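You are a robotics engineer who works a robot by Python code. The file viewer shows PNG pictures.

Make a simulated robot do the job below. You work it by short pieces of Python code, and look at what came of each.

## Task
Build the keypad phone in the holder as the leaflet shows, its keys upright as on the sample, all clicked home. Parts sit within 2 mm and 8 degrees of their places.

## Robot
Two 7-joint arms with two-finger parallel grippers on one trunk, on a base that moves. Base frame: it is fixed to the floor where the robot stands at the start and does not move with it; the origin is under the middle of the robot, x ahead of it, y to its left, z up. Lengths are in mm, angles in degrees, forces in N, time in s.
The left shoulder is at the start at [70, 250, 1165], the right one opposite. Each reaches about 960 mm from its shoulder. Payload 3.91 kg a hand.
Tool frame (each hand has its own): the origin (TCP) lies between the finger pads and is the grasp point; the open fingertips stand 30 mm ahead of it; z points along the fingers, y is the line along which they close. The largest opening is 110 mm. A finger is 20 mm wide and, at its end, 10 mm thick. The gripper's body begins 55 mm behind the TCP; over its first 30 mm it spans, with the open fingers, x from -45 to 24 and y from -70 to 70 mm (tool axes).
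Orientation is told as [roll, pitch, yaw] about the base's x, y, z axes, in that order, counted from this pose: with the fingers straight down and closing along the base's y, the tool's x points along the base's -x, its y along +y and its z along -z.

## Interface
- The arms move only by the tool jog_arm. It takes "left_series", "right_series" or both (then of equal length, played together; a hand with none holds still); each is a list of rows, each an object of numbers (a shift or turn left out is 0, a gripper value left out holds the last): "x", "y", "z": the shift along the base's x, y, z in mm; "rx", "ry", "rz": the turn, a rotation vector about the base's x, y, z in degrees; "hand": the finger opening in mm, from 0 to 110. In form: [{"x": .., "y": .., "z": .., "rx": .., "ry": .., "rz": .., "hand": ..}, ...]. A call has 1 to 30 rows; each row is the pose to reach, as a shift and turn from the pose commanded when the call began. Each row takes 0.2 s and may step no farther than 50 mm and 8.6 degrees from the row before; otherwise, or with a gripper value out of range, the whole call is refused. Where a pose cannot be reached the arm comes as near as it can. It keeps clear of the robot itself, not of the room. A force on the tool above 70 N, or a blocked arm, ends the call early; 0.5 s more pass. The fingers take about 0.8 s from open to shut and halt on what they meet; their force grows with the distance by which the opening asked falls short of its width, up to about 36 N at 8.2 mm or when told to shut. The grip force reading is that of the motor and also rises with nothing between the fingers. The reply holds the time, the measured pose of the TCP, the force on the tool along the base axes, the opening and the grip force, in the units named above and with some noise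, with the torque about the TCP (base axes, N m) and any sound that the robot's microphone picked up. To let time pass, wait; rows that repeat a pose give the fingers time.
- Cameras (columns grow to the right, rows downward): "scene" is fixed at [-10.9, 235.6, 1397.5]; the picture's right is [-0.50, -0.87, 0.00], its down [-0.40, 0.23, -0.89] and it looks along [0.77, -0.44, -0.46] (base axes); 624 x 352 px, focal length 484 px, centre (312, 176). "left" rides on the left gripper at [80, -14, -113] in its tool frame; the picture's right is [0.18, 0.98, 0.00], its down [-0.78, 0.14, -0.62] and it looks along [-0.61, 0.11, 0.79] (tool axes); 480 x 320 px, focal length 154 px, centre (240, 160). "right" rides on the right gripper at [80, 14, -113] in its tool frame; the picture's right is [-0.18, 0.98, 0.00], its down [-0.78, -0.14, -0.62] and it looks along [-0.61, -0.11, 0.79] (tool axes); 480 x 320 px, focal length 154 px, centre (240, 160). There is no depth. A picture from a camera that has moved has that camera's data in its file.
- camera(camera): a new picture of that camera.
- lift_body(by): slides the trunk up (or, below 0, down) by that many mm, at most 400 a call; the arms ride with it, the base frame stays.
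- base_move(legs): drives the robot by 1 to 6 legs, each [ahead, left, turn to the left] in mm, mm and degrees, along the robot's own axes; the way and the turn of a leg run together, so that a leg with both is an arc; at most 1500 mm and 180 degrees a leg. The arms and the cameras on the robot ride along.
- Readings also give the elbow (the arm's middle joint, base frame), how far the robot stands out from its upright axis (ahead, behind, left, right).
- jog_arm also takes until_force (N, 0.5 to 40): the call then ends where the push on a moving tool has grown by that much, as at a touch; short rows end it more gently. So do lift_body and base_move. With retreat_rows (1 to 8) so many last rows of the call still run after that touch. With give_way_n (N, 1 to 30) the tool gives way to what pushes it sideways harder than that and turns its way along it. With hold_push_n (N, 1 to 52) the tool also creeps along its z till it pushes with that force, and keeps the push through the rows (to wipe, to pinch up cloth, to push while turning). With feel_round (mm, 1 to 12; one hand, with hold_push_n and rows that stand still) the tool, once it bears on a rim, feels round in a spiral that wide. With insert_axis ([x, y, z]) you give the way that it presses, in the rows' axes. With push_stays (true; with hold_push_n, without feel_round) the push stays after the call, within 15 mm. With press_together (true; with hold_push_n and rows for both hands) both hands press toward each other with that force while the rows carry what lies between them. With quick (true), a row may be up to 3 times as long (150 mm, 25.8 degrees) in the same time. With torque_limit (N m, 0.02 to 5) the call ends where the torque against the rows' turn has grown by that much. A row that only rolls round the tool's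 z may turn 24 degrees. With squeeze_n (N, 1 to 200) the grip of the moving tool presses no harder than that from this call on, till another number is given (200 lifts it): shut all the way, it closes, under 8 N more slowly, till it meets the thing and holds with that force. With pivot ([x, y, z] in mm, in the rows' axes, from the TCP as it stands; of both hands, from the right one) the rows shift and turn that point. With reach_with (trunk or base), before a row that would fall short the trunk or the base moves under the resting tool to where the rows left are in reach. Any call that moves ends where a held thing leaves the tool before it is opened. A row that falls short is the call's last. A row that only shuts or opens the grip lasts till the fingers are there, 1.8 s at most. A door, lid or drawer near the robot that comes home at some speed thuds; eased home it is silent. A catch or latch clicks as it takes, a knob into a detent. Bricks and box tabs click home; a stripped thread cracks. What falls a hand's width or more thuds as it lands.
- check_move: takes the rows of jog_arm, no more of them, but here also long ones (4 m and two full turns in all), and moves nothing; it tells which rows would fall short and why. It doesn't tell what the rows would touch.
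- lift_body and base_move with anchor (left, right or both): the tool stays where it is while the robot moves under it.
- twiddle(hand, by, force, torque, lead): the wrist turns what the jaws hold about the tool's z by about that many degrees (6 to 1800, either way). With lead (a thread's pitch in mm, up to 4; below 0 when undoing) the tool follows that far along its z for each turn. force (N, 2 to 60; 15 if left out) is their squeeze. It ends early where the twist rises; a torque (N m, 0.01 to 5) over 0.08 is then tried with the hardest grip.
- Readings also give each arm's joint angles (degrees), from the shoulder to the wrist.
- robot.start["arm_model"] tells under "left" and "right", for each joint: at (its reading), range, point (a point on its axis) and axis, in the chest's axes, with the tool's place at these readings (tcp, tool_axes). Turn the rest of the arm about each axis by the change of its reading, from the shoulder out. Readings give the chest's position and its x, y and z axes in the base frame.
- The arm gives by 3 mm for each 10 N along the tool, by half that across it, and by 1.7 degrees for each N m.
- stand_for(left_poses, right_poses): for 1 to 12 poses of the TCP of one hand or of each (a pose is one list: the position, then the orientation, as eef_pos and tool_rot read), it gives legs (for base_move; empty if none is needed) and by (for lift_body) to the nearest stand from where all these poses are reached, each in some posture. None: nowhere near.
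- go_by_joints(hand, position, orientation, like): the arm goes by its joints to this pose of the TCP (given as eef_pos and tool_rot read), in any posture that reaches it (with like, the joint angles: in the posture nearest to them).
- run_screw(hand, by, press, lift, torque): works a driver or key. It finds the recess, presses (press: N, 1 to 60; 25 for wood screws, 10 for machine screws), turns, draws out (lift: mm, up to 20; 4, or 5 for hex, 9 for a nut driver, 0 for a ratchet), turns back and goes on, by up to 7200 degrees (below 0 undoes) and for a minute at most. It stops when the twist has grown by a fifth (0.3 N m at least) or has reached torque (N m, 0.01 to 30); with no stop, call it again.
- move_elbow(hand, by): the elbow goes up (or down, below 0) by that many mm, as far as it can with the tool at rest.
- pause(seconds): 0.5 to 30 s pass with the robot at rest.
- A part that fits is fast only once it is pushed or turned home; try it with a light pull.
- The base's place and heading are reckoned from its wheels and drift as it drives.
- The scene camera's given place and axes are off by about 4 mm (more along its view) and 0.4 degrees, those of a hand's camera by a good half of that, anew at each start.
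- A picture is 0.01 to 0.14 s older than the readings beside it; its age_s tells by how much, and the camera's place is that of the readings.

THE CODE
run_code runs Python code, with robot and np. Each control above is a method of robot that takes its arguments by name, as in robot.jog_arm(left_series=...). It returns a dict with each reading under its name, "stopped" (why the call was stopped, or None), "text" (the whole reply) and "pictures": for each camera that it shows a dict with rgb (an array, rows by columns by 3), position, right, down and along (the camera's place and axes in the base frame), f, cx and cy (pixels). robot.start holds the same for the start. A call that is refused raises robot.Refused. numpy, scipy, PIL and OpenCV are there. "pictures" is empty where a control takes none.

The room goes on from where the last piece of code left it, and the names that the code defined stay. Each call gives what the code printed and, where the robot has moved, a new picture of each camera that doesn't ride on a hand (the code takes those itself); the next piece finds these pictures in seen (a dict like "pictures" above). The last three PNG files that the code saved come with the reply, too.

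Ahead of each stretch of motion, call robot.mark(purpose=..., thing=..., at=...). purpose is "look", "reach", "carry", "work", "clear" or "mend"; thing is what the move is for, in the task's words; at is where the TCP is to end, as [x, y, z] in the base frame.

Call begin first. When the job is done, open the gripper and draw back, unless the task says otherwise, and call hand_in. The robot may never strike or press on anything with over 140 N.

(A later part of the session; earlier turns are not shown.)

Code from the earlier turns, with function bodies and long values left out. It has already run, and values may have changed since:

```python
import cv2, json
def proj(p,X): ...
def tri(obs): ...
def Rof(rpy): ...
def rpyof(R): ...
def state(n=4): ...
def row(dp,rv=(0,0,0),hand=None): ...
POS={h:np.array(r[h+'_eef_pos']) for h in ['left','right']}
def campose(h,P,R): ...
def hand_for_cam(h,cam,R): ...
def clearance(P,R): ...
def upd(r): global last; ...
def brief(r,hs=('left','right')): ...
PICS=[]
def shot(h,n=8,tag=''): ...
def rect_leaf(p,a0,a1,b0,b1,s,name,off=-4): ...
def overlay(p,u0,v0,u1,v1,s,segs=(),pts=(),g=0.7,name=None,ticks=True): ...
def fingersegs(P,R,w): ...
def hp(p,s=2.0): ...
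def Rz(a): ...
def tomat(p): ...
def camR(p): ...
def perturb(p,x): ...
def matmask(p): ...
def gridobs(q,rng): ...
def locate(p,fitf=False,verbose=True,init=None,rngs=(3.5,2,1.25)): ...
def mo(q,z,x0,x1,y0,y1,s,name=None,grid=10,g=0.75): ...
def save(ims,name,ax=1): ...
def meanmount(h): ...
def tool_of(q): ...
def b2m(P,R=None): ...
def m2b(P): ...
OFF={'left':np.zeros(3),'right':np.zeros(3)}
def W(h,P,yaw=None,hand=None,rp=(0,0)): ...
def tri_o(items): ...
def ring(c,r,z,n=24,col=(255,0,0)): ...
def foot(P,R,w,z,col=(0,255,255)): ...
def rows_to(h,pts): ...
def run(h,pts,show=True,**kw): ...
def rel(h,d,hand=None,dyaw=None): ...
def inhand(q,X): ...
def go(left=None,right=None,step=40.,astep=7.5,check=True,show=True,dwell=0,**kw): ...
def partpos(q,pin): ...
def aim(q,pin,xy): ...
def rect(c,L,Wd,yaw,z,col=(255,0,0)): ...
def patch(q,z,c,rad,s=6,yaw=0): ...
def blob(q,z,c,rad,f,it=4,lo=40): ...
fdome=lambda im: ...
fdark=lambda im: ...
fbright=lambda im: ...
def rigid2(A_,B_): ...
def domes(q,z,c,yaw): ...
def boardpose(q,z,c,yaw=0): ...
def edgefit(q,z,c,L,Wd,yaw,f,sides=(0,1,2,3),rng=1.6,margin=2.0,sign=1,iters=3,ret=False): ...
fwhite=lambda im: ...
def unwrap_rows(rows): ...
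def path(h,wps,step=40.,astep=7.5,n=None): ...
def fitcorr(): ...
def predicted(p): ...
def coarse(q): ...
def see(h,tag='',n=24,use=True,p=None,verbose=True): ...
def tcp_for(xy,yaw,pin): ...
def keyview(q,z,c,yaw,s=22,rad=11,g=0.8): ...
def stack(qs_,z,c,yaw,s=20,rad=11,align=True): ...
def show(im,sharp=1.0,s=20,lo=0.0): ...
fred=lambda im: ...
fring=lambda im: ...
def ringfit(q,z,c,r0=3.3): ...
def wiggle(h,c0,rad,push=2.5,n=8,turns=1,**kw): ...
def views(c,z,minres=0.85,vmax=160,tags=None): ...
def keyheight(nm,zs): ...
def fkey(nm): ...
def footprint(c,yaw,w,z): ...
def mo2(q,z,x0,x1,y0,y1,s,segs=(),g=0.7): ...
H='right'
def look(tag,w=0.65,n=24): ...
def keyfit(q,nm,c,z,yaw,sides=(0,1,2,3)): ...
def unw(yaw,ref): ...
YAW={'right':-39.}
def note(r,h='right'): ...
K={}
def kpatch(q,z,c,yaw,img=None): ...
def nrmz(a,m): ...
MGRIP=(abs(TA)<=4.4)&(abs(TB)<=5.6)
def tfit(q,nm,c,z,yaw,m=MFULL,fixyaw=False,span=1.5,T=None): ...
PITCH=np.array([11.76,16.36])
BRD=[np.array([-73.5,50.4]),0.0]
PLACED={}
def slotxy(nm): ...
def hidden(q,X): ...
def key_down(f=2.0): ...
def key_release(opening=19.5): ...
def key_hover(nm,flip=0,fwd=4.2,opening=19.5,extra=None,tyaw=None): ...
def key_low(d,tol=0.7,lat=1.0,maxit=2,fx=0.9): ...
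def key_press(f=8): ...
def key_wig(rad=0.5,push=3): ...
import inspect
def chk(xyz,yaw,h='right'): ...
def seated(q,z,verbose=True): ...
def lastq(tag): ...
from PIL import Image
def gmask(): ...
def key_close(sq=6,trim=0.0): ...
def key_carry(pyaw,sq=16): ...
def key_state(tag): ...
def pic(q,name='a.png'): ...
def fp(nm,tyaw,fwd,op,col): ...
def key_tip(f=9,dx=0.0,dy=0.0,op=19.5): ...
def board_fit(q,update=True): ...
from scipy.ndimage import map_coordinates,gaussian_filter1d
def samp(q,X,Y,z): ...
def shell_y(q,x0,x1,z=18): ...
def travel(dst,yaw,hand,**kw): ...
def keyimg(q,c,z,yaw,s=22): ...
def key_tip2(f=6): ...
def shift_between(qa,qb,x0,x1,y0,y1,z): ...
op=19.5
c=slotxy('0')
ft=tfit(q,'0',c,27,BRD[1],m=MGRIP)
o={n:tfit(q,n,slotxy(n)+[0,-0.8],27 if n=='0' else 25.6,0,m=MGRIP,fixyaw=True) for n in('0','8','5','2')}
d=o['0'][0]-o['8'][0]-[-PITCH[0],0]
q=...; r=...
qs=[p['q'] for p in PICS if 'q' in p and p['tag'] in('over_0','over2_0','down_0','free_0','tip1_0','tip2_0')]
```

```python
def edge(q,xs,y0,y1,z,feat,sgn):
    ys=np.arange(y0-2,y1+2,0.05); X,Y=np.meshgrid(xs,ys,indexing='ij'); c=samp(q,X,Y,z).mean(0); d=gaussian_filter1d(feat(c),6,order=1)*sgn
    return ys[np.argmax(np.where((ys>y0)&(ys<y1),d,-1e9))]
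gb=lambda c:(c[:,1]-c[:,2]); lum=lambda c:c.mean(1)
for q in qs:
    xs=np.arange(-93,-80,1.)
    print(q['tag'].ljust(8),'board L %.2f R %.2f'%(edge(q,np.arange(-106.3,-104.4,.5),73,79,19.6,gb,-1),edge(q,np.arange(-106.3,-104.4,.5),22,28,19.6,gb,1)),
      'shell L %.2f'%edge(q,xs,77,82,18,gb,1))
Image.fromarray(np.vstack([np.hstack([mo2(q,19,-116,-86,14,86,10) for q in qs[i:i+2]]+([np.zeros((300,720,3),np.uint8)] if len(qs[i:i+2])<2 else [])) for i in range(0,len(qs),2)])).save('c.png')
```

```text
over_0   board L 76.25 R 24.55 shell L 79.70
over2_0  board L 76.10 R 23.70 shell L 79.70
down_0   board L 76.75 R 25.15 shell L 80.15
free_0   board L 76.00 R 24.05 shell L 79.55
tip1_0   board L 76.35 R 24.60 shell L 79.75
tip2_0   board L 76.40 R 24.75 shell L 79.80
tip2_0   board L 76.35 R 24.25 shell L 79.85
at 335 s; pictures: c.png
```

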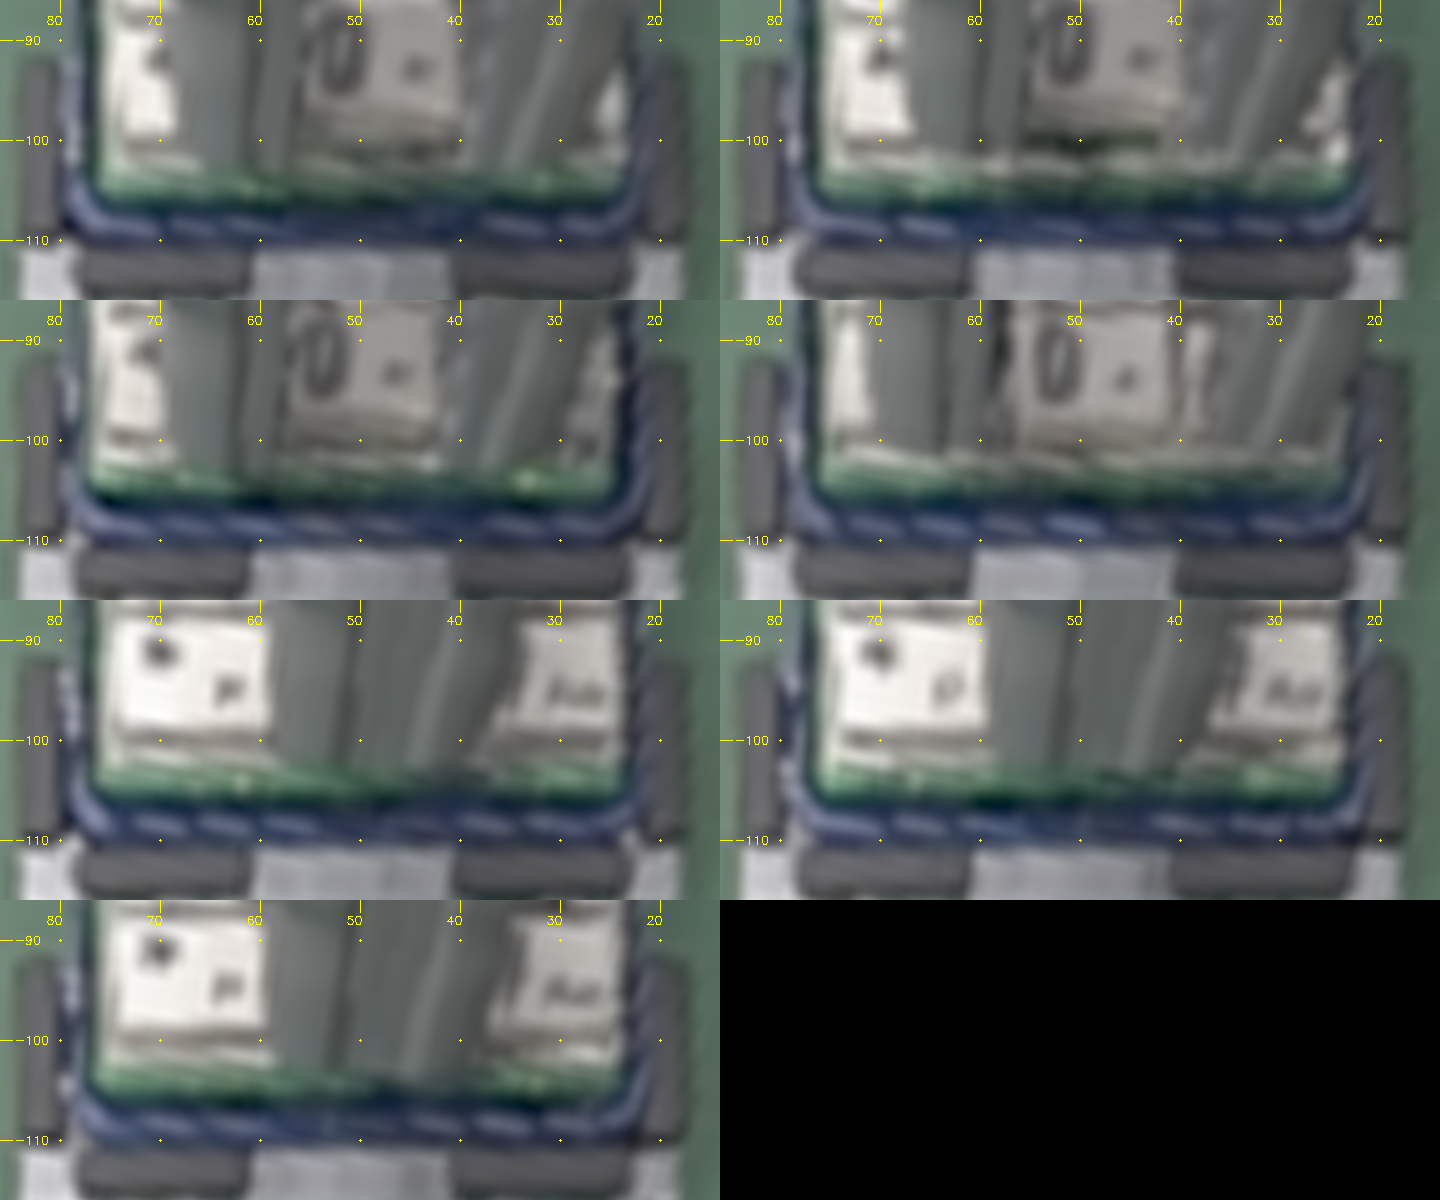

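```python
BRD[0]=np.array([-73.4,49.9]);BRD[1]=0.0
robot.mark(purpose='reach',thing='circuit board: grip for a light pull',at=m2b([-50,50,48.9]).tolist())
OFF[H]=np.array([0.7,-1.4,-5.5])
r=run(H,[rel(H,[0,0,8]),W(H,[-88,50.1,67],0.2,25),W(H,[-62,50.2,65],0.2,50),W(H,[-50,50.2,60],0.2,59),W(H,[-50,50.2,58],0.2,59),W(H,[-50,50.2,58],0.2,59)],show=False); note(r); YAW[H]=0.2
q=look('brd_hover',0.5); board_fit(q); seated(q,25.6)
save([overlay(q,170,40,310,180,7,foot(q['TP'],q['TR'],q['w'],19))],'a.png')
```

```text
t 336.2 F [0.9, -0.4, -0.8] w 59.2 gf 0.1 J7 -101.2  []
  right brd_hover n 239 mad 0.15 coarse -0.5 -0.75 tcp [-50.32  49.97  57.54] rpy [-0.04, -0.32, -0.19] | seen-cmd [ 0.38 -1.63 -5.96] [-0.04, -0.32, -0.39]
  board from 15 keys [-73.24  49.91] yaw -0.20 res 0.12
    CALL [ 0.11 -0.06] 0.97
    END [ 0.15 -0.01] 0.98
    MENU [ 0.14 -0.1 ] 0.97
    1 [-0.03  0.01] 0.98
    3 [ 0.12 -0.21] 0.95
    2 [-0.03 -0.02] 0.96
    6 [-0.02  0.05] 0.98
    4 [0.08 0.12] 0.96
    5 [0.12 0.14] 0.97
    7 [-0.01  0.2 ] 0.97
    9 [-0.08 -0.11] 0.97
    8 [0.   0.07] 0.95
    # [-0.12 -0.03] 0.97
    * [-0.39  0.  ] 0.96
    0 [-0.08 -0.09] 0.9
at 336 s; pictures: scene, a.png
```

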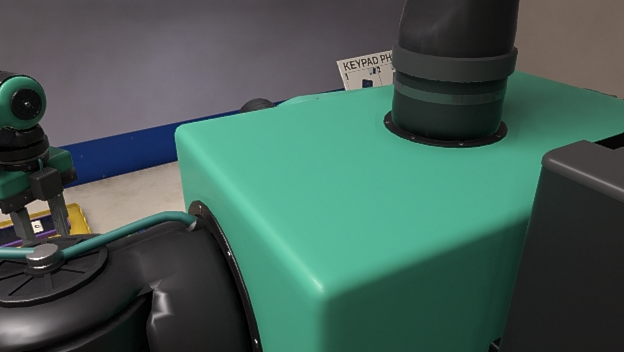

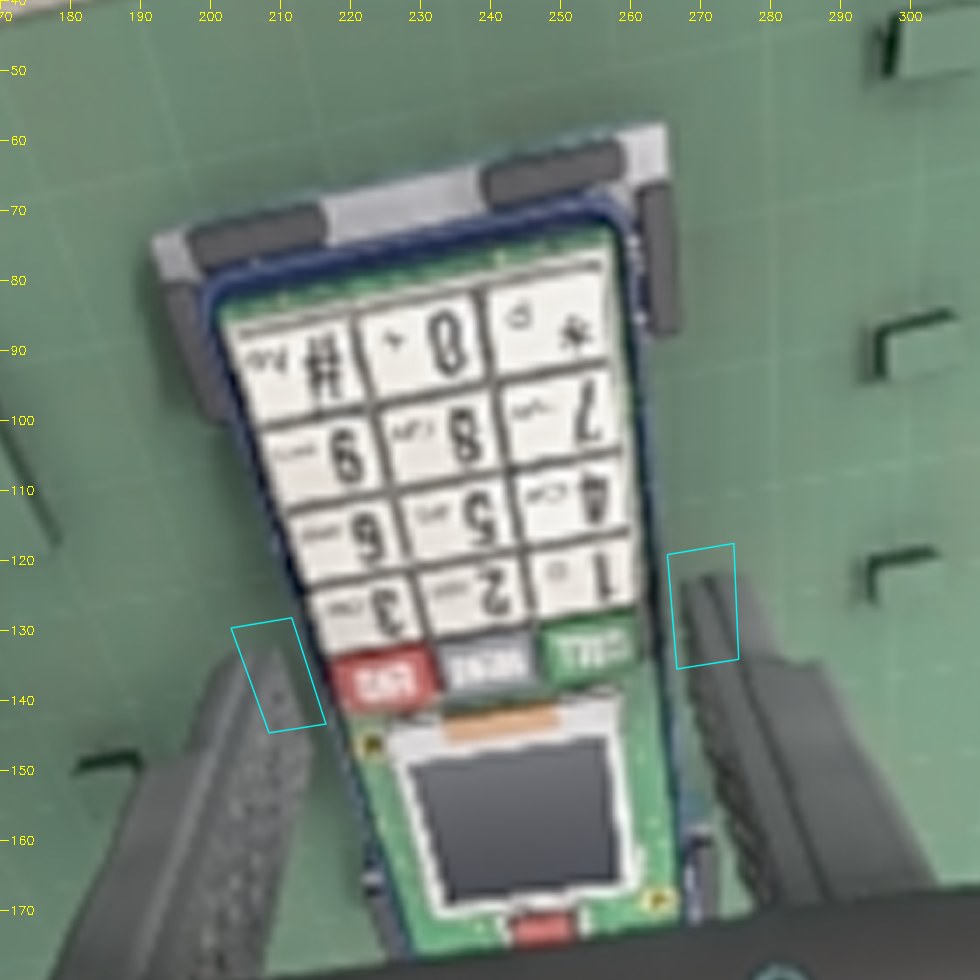

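```python
tgt=np.array([-50,50.1,49.1])
r=run(H,[W(H,[-50,50.1,z],0.1) for z in (54,51,49.1,49.1)],until_force=3,show=False); note(r); YAW[H]=0.1
q=look('brd_low',0.6); e=tgt-q['TP']; print(e.round(2))
if r['stopped'] is None and (abs(e[2])>0.5 or abs(e[1])>0.8):
    r=run(H,[rel(H,e*0.7)]*2,until_force=3,show=False); note(r); q=look('brd_low',0.6); e=tgt-q['TP']; print(e.round(2))
if r['stopped'] is None and 48.4<q['TP'][2]<50.2:
    r=run(H,[rel(H,[0,0,0],0)],squeeze_n=12,show=False); note(r); q=look('brd_grip',0.4); board_fit(q)
save([overlay(q,170,40,310,180,7)],'a.png')
```

```text
t 337.2 F [-1.1, 0.6, 0.8] w 59.2 gf 0.1 J7 -101.4  []
  right brd_low n 237 mad 0.15 coarse -1.5 -0.25 tcp [-49.26  50.03  47.96] rpy [-0.05, -0.43, -0.19] | seen-cmd [ 1.28 -1.59 -6.87] [-0.05, -0.43, -0.29]
[-0.74  0.07  1.14]
  t 337.9 F [-0.2, -1.2, -0.8] w 59.2 gf 0.1 J7 -101.3  []
  right brd_low n 236 mad 0.15 coarse 0.0 0.25 tcp [-50.25  49.97  48.26] rpy [-0.03, -0.41, -0.2] | seen-cmd [ 0.81 -1.69 -7.37] [-0.03, -0.41, -0.3]
[0.25 0.13 0.84]
at 338 s; pictures: scene, a.png
```

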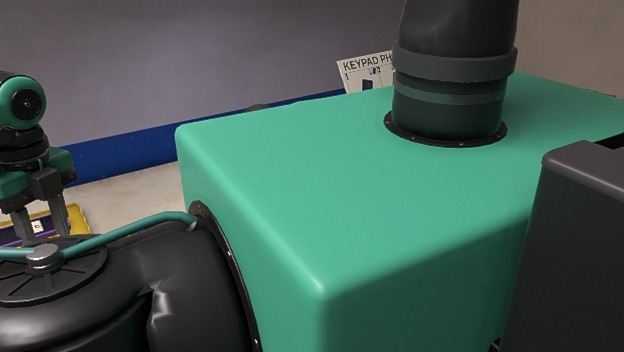

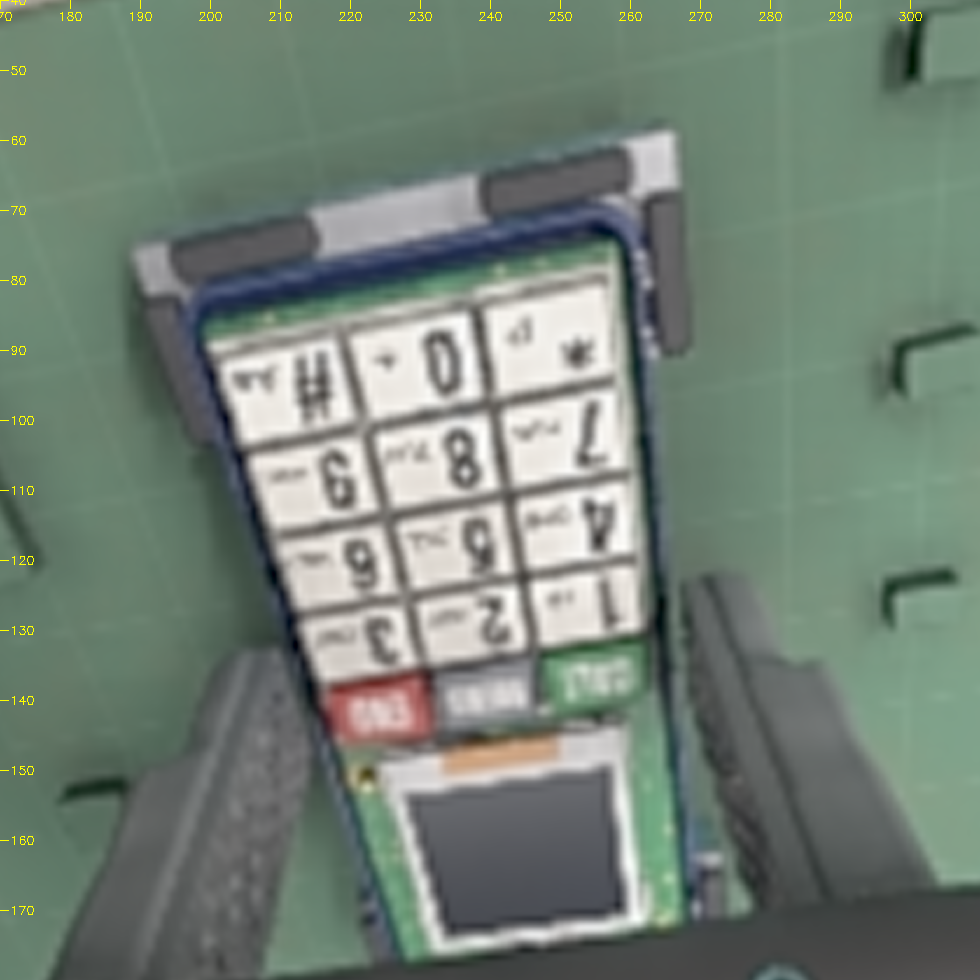

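```python
r=run(H,[rel(H,[0,0,0.9])]*2,show=False); note(r); q=look('brd_low',0.6)
if 48.6<q['TP'][2]<50.4:
    r=run(H,[rel(H,[0,0,0],0)],squeeze_n=12,show=False); note(r); q=look('brd_grip',0.4); board_fit(q)
save([overlay(q,170,40,310,180,7)],'a.png')
```

```text
t 338.4 F [0.5, -0.6, 0.2] w 59.2 gf 0.0 J7 -101.2  []
  right brd_low n 234 mad 0.15 coarse 0.0 0.75 tcp [-51.2   49.57  49.61] rpy [-0.02, -0.44, -0.19] | seen-cmd [-0.14 -2.1  -6.92] [-0.02, -0.44, -0.29]
  t 339.5 F [-1.1, 0.0, 0.0] w 51.7 gf 9.9 J7 -101.3  ['heard: snap']
  right brd_grip n 247 mad 0.15 coarse 0.0 0.25 tcp [-50.75  50.06  49.39] rpy [-0.11, -0.19, -0.2] | seen-cmd [ 0.31 -1.61 -7.14] [-0.11, -0.19, -0.3]
  board from 15 keys [-72.87  49.83] yaw -0.23 res 0.13
at 340 s; pictures: scene, a.png
```

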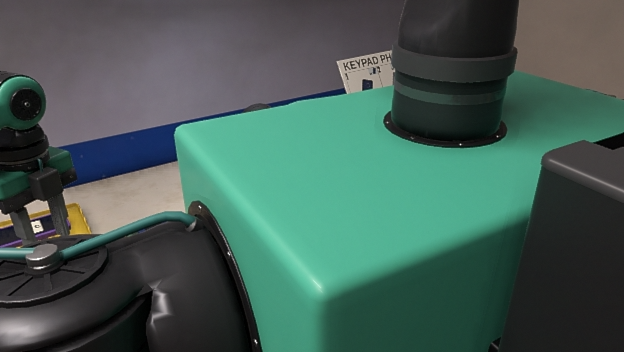

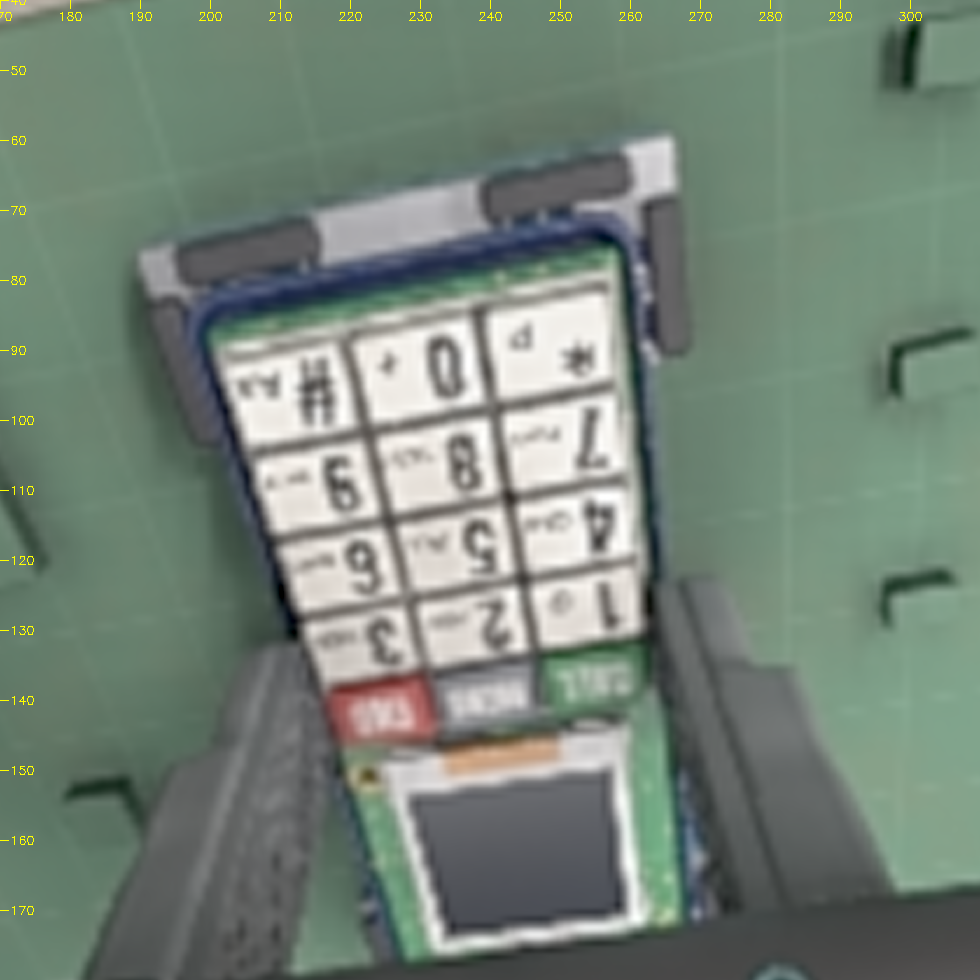

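```python
robot.mark(purpose='work',thing='circuit board: light pull',at=(POS[H]+[0,0,2.5]).tolist())
qa=lastq('brd_grip')
r=run(H,[rel(H,[0,0,d]) for d in (0.9,1.8,2.6,2.6)],show=False); note(r)
qb=look('brd_pull',0.2)
d=np.clip(128+3*(qb['rgb'].astype(float)/qb['rgb'].mean()*qa['rgb'].mean()-qa['rgb']),0,255).astype(np.uint8)
cr=lambda im:cv2.resize(np.ascontiguousarray(im[45:180,180:290]).astype(np.uint8),None,fx=5.5,fy=5.5,interpolation=cv2.INTER_CUBIC)
Image.fromarray(np.hstack([cr(qa['rgb']),cr(qb['rgb']),cr(d)])).save('a.png')
```

```text
t 340.4 F [-2.1, 1.1, -1.1] w 51.7 gf 10.3 J7 -101.4  []
  right brd_pull n 243 mad 0.14 coarse -0.5 0.5 tcp [-50.39  50.06  51.82] rpy [-0.13, -0.03, -0.19] | seen-cmd [ 0.67 -1.6  -7.31] [-0.13, -0.03, -0.29]
at 340 s; pictures: scene, a.png
```

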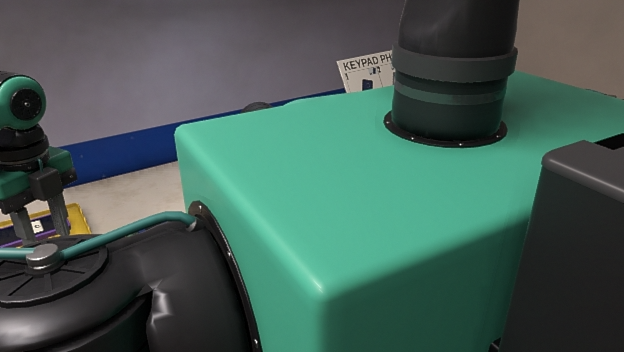

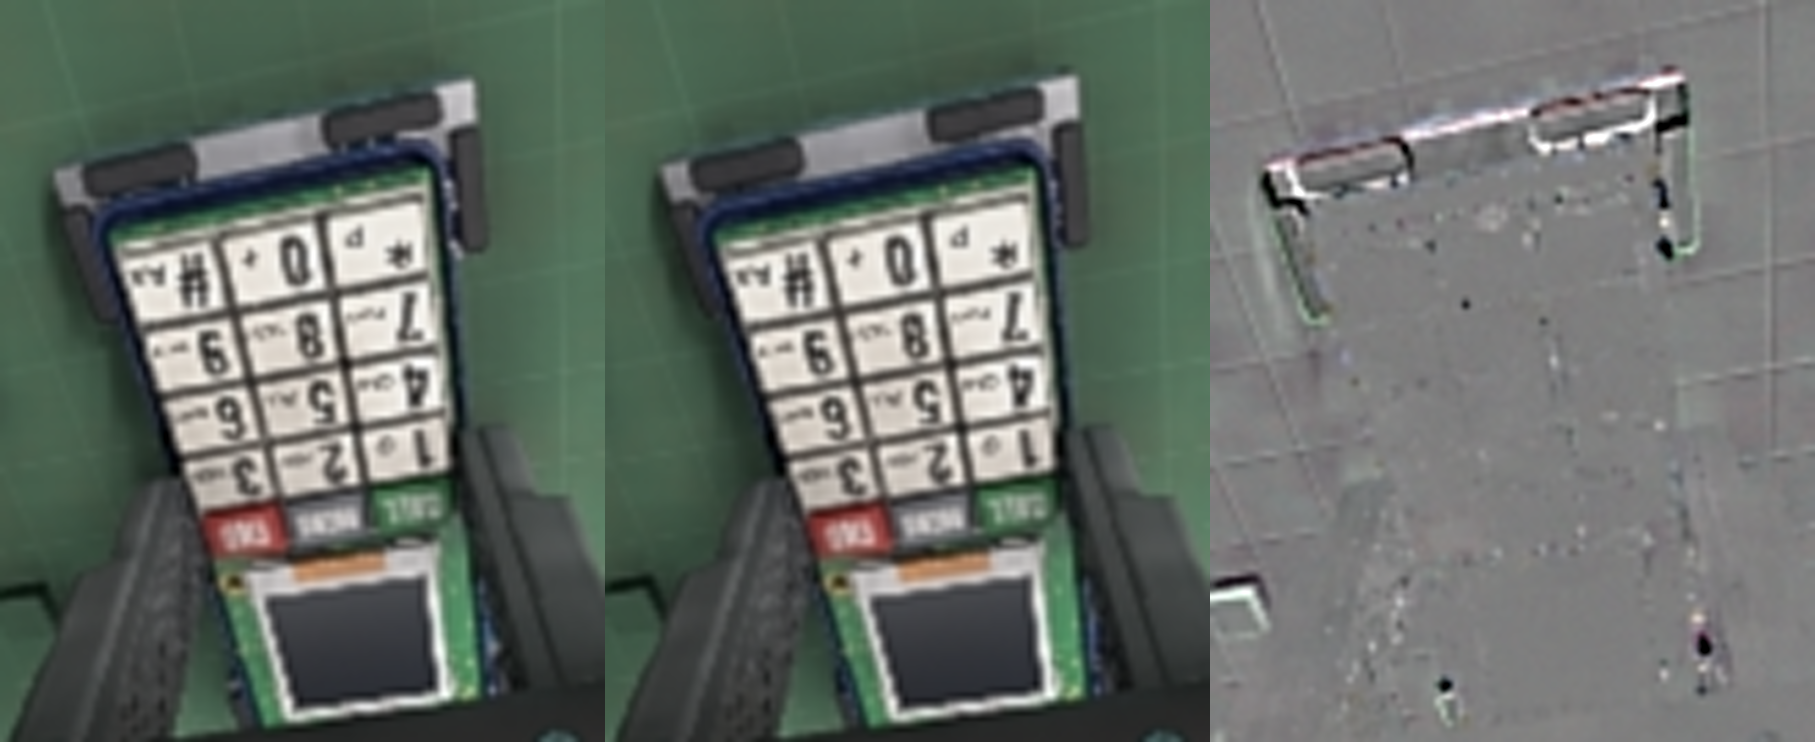

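```python
robot.mark(purpose='carry',thing='phone: back down in the holder',at=(POS[H]+[0,0,-2.5]).tolist())
r=run(H,[rel(H,[-0.4,0,-d]) for d in np.arange(0.8,5,0.6)],until_force=2,show=False); note(r)
q=look('brd_back',0.3); board_fit(q)
robot.mark(purpose='clear',thing='circuit board',at=(POS[H]+[0,0,10]).tolist())
r=run(H,[rel(H,[0,0,0],59)],show=False); note(r)
q=look('brd_rel',0.3); board_fit(q)
# the cover, from pictures already taken
vs=[v for v in views([123,-38],7,minres=0.6) if not any(hidden(v,[123+a,-38+b,7]) for a in(-29,29) for b in(-63,0,63))]
vs=[v for v in vs if all(3<proj(v,np.array([123+a,-38+b,7.]))[0]<477 and 3<proj(v,np.array([123+a,-38+b,7.]))[1]<170 for a in(-29,29) for b in(-63,63))]
print([(v['tag'],v['position'].round(0)) for v in vs[:10]])
Image.fromarray(np.vstack([mo2(v,7,85,160,-112,35,8) for v in (vs[0],vs[min(3,len(vs)-1)])])).save('c.png')
```

```text
t 341.4 F [-1.7, 1.0, -1.8] w 51.7 gf 10.2 J7 -101.4 stopped in row 2 (right hand): the force on the tool changed by as much as  []
  right brd_back n 239 mad 0.15 coarse -0.5 0.5 tcp [-50.39  50.07  51.54] rpy [-0.12, -0.04, -0.19] | seen-cmd [ 1.07 -1.6  -4.42] [-0.12, -0.04, -0.29]
  board from 15 keys [-71.68  49.62] yaw -0.23 res 0.33
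  t 341.9 F [0.6, 0.2, 0.6] w 59.5 gf 0.1 J7 -101.5  []
  right brd_rel n 237 mad 0.15 coarse -0.75 0.5 tcp [-50.37  48.57  51.81] rpy [0.3, -0.26, -0.21] | seen-cmd [ 1.09 -3.09 -4.15] [0.3, -0.26, -0.31]
  board from 15 keys [-72.77  50.02] yaw -0.25 res 0.15
[('low_5', array([129.,  41., 152.])), ('grip_5', array([130.,  41., 152.])), ('low_5', array([130.,  42., 152.])), ('hover_5', array([128.,  39., 160.])), ('menu_hover', array([-14., -73., 167.])), ('ear_hover', array([232.,  46., 159.]))]
at 342 s; pictures: scene, c.png
```

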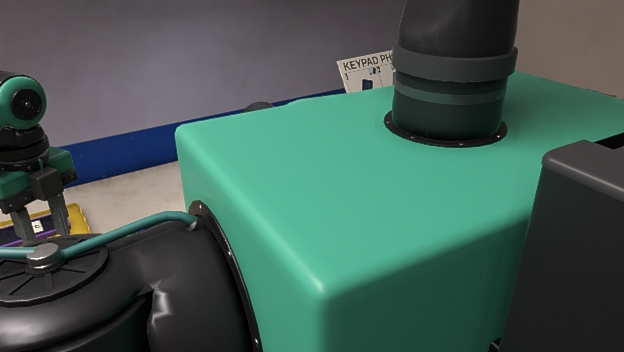

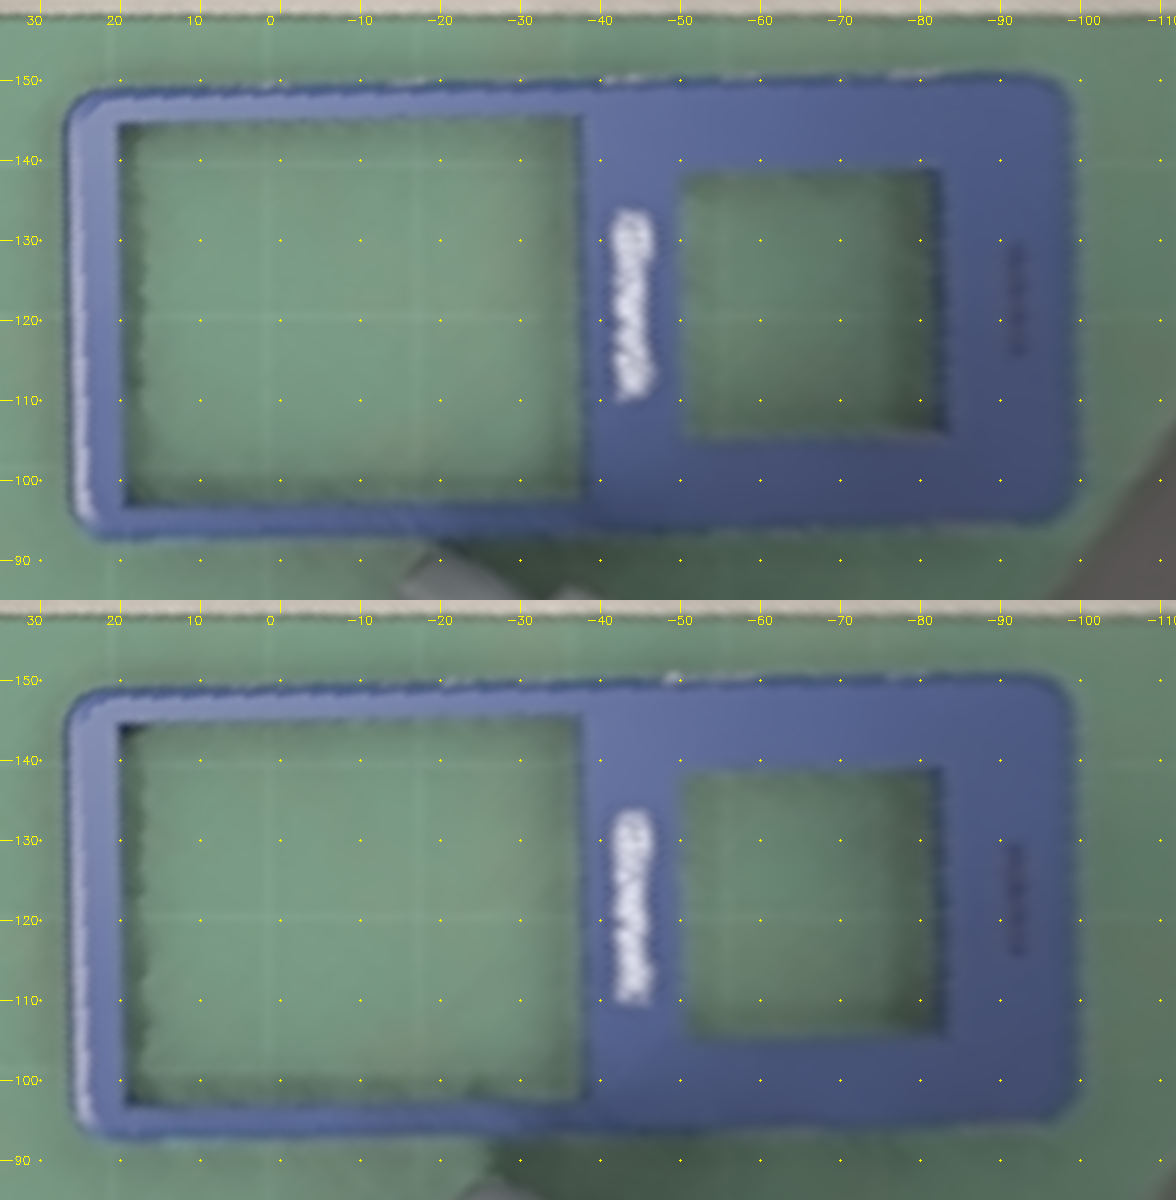

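```python
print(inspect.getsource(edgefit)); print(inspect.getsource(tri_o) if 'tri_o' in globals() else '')
lv=[v for v in views([122,-44],7,minres=0.55) if not any(hidden(v,[122+a,-44+b,7]) for a in(-15,0,15) for b in(-6,6))]
print([(v['tag'],v['position'].round(0).tolist()) for v in lv])
ref=lastq('low_5'); X,Y=np.meshgrid(np.arange(107,137,.4),np.arange(-49,-39.5,.4),indexing='ij')
seen_=set()
for v in lv:
    key=tuple((v['position'][:2]/30).round())
    if key in seen_ or np.linalg.norm(v['position']-ref['position'])<70: continue
    seen_.add(key); zs=np.arange(3,13,.1); sc=[]
    for z in zs:
        a=samp(ref,X,Y,z).mean(-1);b=samp(v,X,Y,z).mean(-1);a-=a.mean();b-=b.mean(); sc.append((a*b).sum()/np.sqrt((a*a).sum()*(b*b).sum()))
    print(v['tag'],v['position'].round(0),'z %.1f ncc %.2f'%(zs[np.argmax(sc)],max(sc)))
```

```text
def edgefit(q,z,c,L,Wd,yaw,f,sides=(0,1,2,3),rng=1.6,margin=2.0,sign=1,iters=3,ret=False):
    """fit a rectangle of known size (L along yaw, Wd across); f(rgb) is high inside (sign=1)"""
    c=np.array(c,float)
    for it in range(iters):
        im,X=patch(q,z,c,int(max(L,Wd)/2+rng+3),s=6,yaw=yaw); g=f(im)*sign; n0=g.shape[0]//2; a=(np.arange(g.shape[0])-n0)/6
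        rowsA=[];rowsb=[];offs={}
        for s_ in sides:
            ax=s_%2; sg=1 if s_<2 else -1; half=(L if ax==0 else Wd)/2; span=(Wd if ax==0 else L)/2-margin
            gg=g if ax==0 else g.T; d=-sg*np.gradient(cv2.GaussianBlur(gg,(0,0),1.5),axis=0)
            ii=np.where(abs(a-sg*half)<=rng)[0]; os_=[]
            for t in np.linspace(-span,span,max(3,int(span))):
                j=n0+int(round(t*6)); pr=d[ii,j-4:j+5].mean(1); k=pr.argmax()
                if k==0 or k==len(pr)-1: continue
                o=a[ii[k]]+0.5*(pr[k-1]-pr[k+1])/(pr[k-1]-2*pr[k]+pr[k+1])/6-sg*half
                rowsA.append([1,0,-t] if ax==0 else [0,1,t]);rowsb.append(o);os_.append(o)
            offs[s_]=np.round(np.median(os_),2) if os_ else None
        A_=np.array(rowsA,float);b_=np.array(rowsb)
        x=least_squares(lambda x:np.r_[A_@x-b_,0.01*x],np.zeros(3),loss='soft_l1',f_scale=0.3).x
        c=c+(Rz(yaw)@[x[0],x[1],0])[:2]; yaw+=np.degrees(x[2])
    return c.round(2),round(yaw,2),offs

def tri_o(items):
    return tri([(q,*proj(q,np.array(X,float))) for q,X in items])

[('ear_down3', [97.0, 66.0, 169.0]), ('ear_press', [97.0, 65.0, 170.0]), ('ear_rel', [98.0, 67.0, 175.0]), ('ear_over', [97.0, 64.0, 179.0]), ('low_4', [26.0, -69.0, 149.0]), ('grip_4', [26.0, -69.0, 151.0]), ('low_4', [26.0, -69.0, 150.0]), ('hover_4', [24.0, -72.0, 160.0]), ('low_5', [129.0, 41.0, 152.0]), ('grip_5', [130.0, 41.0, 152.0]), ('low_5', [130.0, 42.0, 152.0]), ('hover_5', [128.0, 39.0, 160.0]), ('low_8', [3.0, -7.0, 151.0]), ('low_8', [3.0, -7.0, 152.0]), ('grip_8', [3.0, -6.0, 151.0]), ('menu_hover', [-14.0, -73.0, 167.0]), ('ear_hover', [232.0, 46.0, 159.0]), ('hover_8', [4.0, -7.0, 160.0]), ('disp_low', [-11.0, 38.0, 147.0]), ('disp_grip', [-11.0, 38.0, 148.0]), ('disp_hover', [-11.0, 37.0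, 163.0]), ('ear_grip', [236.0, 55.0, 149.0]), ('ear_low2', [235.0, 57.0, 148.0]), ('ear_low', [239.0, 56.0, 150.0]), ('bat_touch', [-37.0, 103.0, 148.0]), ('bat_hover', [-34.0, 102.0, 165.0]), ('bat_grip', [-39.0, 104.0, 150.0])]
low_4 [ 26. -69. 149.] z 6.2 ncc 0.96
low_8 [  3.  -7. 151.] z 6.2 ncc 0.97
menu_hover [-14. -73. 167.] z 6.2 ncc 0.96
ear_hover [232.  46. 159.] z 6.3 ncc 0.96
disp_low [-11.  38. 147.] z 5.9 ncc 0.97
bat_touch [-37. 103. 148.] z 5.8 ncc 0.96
at 342 s; pictures: none, as the robot has not moved
```

```python
ZC=6.15
fblue=lambda im:(im[...,2].astype(float)-im[...,1])/(im.astype(float).sum(-1)+1)*400
def side_pos(q,z,c,yaw,ax,pos,span,sgn,rng=2.0,f=fblue):
    # edge position along local axis ax (0 along yaw, 1 to its left); sgn=+1 if f rises with the coordinate
    s=np.arange(pos-rng-1.5,pos+rng+1.5,.05); t=np.linspace(*span,24); S,T=np.meshgrid(s,t,indexing='ij'); a,b=(S,T) if ax==0 else (T,S)
    ca,sa=np.cos(np.radians(yaw)),np.sin(np.radians(yaw)); g=f(samp(q,c[0]+ca*a-sa*b,c[1]+sa*a+ca*b,z)).mean(1)
    d=gaussian_filter1d(g,7,order=1)*sgn; return s[np.argmax(np.where(abs(s-pos)<=rng,d,-1e9))]
c0=np.array([121.0,-9.0]);y0=-89.0
for tg in('low_5','hover_5','low_4','low_8','menu_hover','ear_hover','ear_press'):
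    q=lastq(tg); loc=Rz(-y0)[:2,:2]@(q['position'][:2]-c0)
    g=lambda *a:side_pos(q,ZC,c0,y0,*a)
    print(tg.ljust(10),'cam',loc.round(0),'| win near %.2f far %.2f | left %.2f %.2f right %.2f %.2f'%(g(0,-29,(-18,18),-1),g(0,29,(-18,18),1),g(1,24.2,(-25,-8),1),g(1,24.2,(8,25),1),g(1,-24.2,(-25,-8),-1),g(1,-24.2,(8,25),-1)),
      '| out near %.2f far %.2f left %.2f %.2f right %.2f %.2f'%(g(0,-36,(-18,18),1),g(0,91,(-18,18),-1),g(1,28.5,(-25,0),-1),g(1,28.5,(55,80),-1),g(1,-28.5,(-25,0),1),g(1,-28.5,(55,80),1)))
q=lastq('brd_rel'); Image.fromarray(np.hstack([mo2(k,22,-118,28,12,88,7) for k in(lastq('brd_hover'),q)])).save('c.png')
```

```text
low_5      cam [-50.   9.] | win near -28.20 far 29.00 | left 23.85 24.05 right -23.80 -24.35 | out near -35.80 far 91.00 left 28.55 28.35 right -28.15 -28.10
hover_5    cam [-47.   8.] | win near -28.10 far 29.05 | left 23.85 23.95 right -23.85 -24.15 | out near -35.70 far 91.05 left 28.55 28.40 right -28.20 -28.25
low_4      cam [ 58. -96.] | win near -27.95 far 29.60 | left 22.65 22.70 right -26.20 -24.30 | out near -37.95 far 92.10 left 27.45 27.40 right -30.50 -30.50
low_8      cam [  -5. -118.] | win near -28.25 far 29.35 | left 22.45 22.85 right -24.50 -24.50 | out near -34.80 far 92.45 left 27.45 27.60 right -30.50 -30.50
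menu_hover cam [  62. -136.] | win near -28.05 far 29.65 | left 22.45 22.55 right -24.25 -24.55 | out near -34.35 far 91.90 left 27.30 27.35 right -27.05 -30.50
ear_hover  cam [-53. 112.] | win near -29.00 far 28.85 | left 24.55 24.65 right -22.35 -22.45 | out near -36.50 far 91.20 left 30.45 30.45 right -27.35 -27.00
ear_press  cam [-75. -23.] | win near -28.35 far 28.75 | left 22.20 22.20 right -24.15 -24.25 | out near -36.35 far 91.25 left 26.50 26.50 right -28.75 -28.60
at 342 s; pictures: c.png
```

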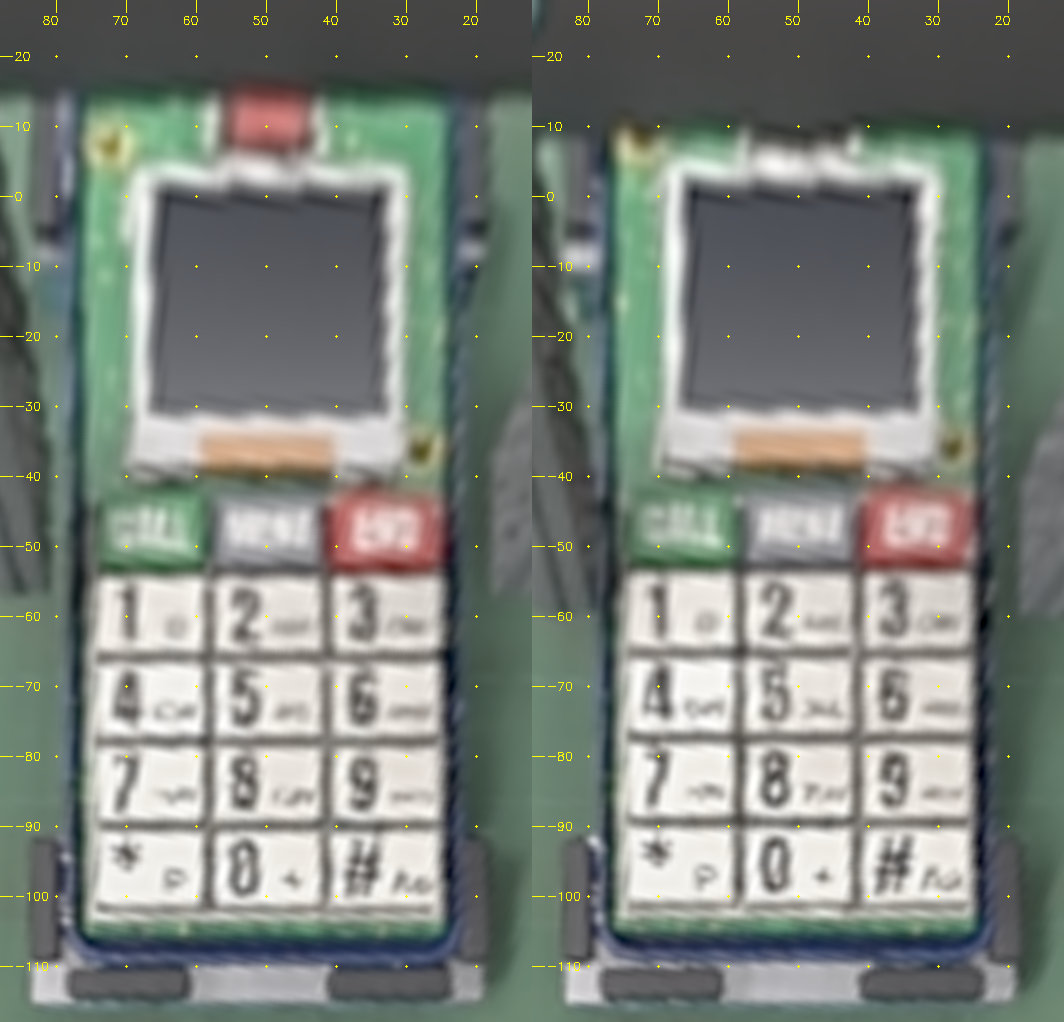

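```python
CW=np.array([121.09,-9.55]); CY=-89.06; GX=30.0
def cov_edges(q,c,yaw,z,verbose=True):
    g=lambda *a:side_pos(q,z,c,yaw,*a)
    v=dict(wn=g(0,-28.9,(-18,18),-1),wf=g(0,28.7,(-12,12),1),wl1=g(1,24,(-25,-12),1),wr1=g(1,-24,(-25,-12),-1),wl2=g(1,24,(0,13),1),wr2=g(1,-24,(0,13),-1),
           on=g(0,-36.3,(-18,18),1),ol=g(1,28.3,(-26,0),-1),orr=g(1,-28.3,(-26,0),1))
    if verbose: print('  ',{k:round(float(x),2) for k,x in v.items()})
    return v
def cov_segs(c,yaw,z):
    u=Rz(yaw)[:2,0]
    return rect(c,58,48.4,yaw,z,(255,0,255))+rect(np.array(c)+27.1*u,126.8,56.6,yaw,z,(255,255,0))
cov_edges(lastq('low_5'),CW,CY,ZC)
gp=CW+GX*Rz(CY)[:2,0]; t=tcp_for(gp,CY+0.2,(0,-0.25)); print(gp,t)
OFF[H]=np.array([1.2,-1.7,-4.5])
robot.mark(purpose='reach',thing='front cover',at=m2b(t+[32.7]).tolist())
travel(t+[44],CY+0.2,66,up=12.0,zsafe=70)
q=look('cov_hover',0.35); cov_edges(q,CW,CY,ZC)
save([overlay(q,170,40,310,180,7,cov_segs(CW,CY,ZC)+foot(q['TP'],q['TR'],q['w'],2.5))],'a.png')
```

```text
{'wn': -28.75, 'wf': 28.45, 'wl1': 23.75, 'wr1': -23.85, 'wl2': 23.95, 'wr2': -24.3, 'on': -36.35, 'ol': 28.45, 'orr': -28.25}
[121.58216077 -39.54596269] [121.83211128657351, -39.54098883109912]
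  t 345.2 F [-0.2, -0.5, -0.4] w 67.4 gf 0.1 J7 -43.1  []
  right cov_hover n 168 mad 0.14 coarse -0.5 0.0 tcp [120.16 -40.78  41.86] rpy [-0.17, -0.32, -88.96] | seen-cmd [-0.48 -2.94 -6.64] [-0.33, 0.17, -0.1]
   {'wn': -28.65, 'wf': 28.55, 'wl1': 24.0, 'wr1': -23.75, 'wl2': 24.4, 'wr2': -23.9, 'on': -36.35, 'ol': 28.4, 'orr': -28.3}
at 345 s; pictures: scene, a.png
```

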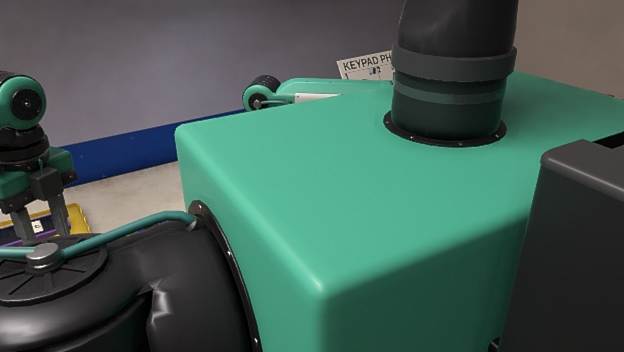

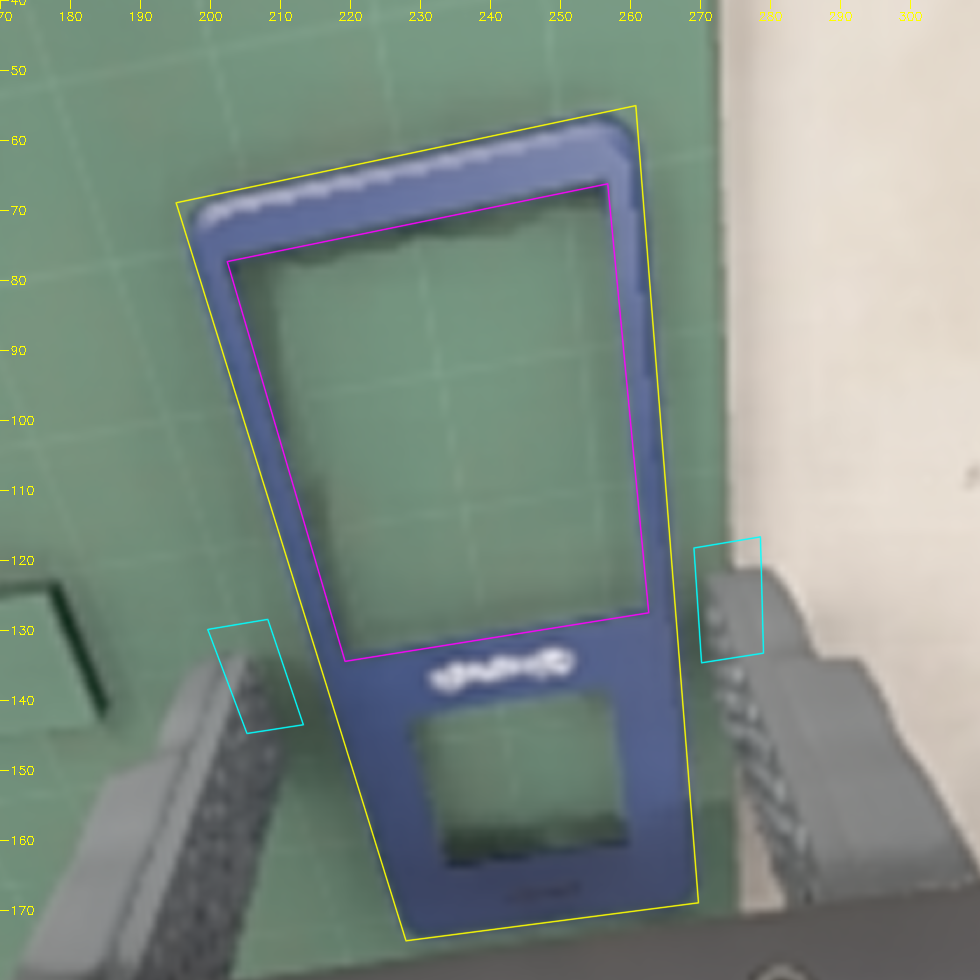

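```python
OFF[H][2]=-5.9
tgt=np.array(t+[32.7])
r=run(H,[W(H,t+[z],CY+0.15) for z in (38,34.6,32.7,32.7)],until_force=3,show=False); note(r); YAW[H]=CY+0.15
for it in range(3):
    q=look('cov_low',0.6); e=tgt-q['TP']; print(e.round(2))
    ok=abs(e[2])<0.7 and abs(e[0])<1.2 and abs(e[1])<2
    if ok or r['stopped'] or it==2: break
    r=run(H,[rel(H,e*0.7)]*2,until_force=3,show=False); note(r)
if ok:
    r=run(H,[rel(H,[e[0]*0.5,0,0],0)],squeeze_n=14,show=False); note(r); q=look('cov_grip',0.4); cov_edges(q,CW,CY,ZC)
save([overlay(q,170,40,310,180,7,cov_segs(CW,CY,ZC))],'a.png')
```

```text
t 346.8 F [-0.5, -0.2, 0.5] w 65.6 gf 0.0 J7 -43.2  []
  right cov_low n 168 mad 0.16 coarse 1.25 0.0 tcp [121.35 -40.11  33.74] rpy [0.11, -0.4, -88.91] | seen-cmd [ 0.13 -2.7  -4.86] [-0.39, -0.12, 0.0]
[ 0.48  0.57 -1.04]
  t 347.4 F [0.4, -0.7, 0.8] w 65.6 gf 0.1 J7 -43.5  []
  right cov_low n 171 mad 0.17 coarse 1.75 0.0 tcp [122.84 -40.1   32.27] rpy [0.1, -0.33, -88.94] | seen-cmd [ 1.28 -3.09 -5.6 ] [-0.33, -0.1, -0.03]
[-1.    0.56  0.43]
  t 348.2 F [0.0, 0.9, -0.4] w 57.1 gf 12.5 J7 -43.3  []
  right cov_grip n 173 mad 0.15 coarse 1.0 0.0 tcp [121.48 -40.38  33.23] rpy [-0.04, -0.45, -88.93] | seen-cmd [ 0.43 -3.37 -4.64] [-0.45, 0.03, -0.02]
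   {'wn': -28.7, 'wf': 28.65, 'wl1': 23.7, 'wr1': -23.95, 'wl2': 24.25, 'wr2': -24.0, 'on': -36.35, 'ol': 28.3, 'orr': -28.55}
at 348 s; pictures: scene, a.png
```

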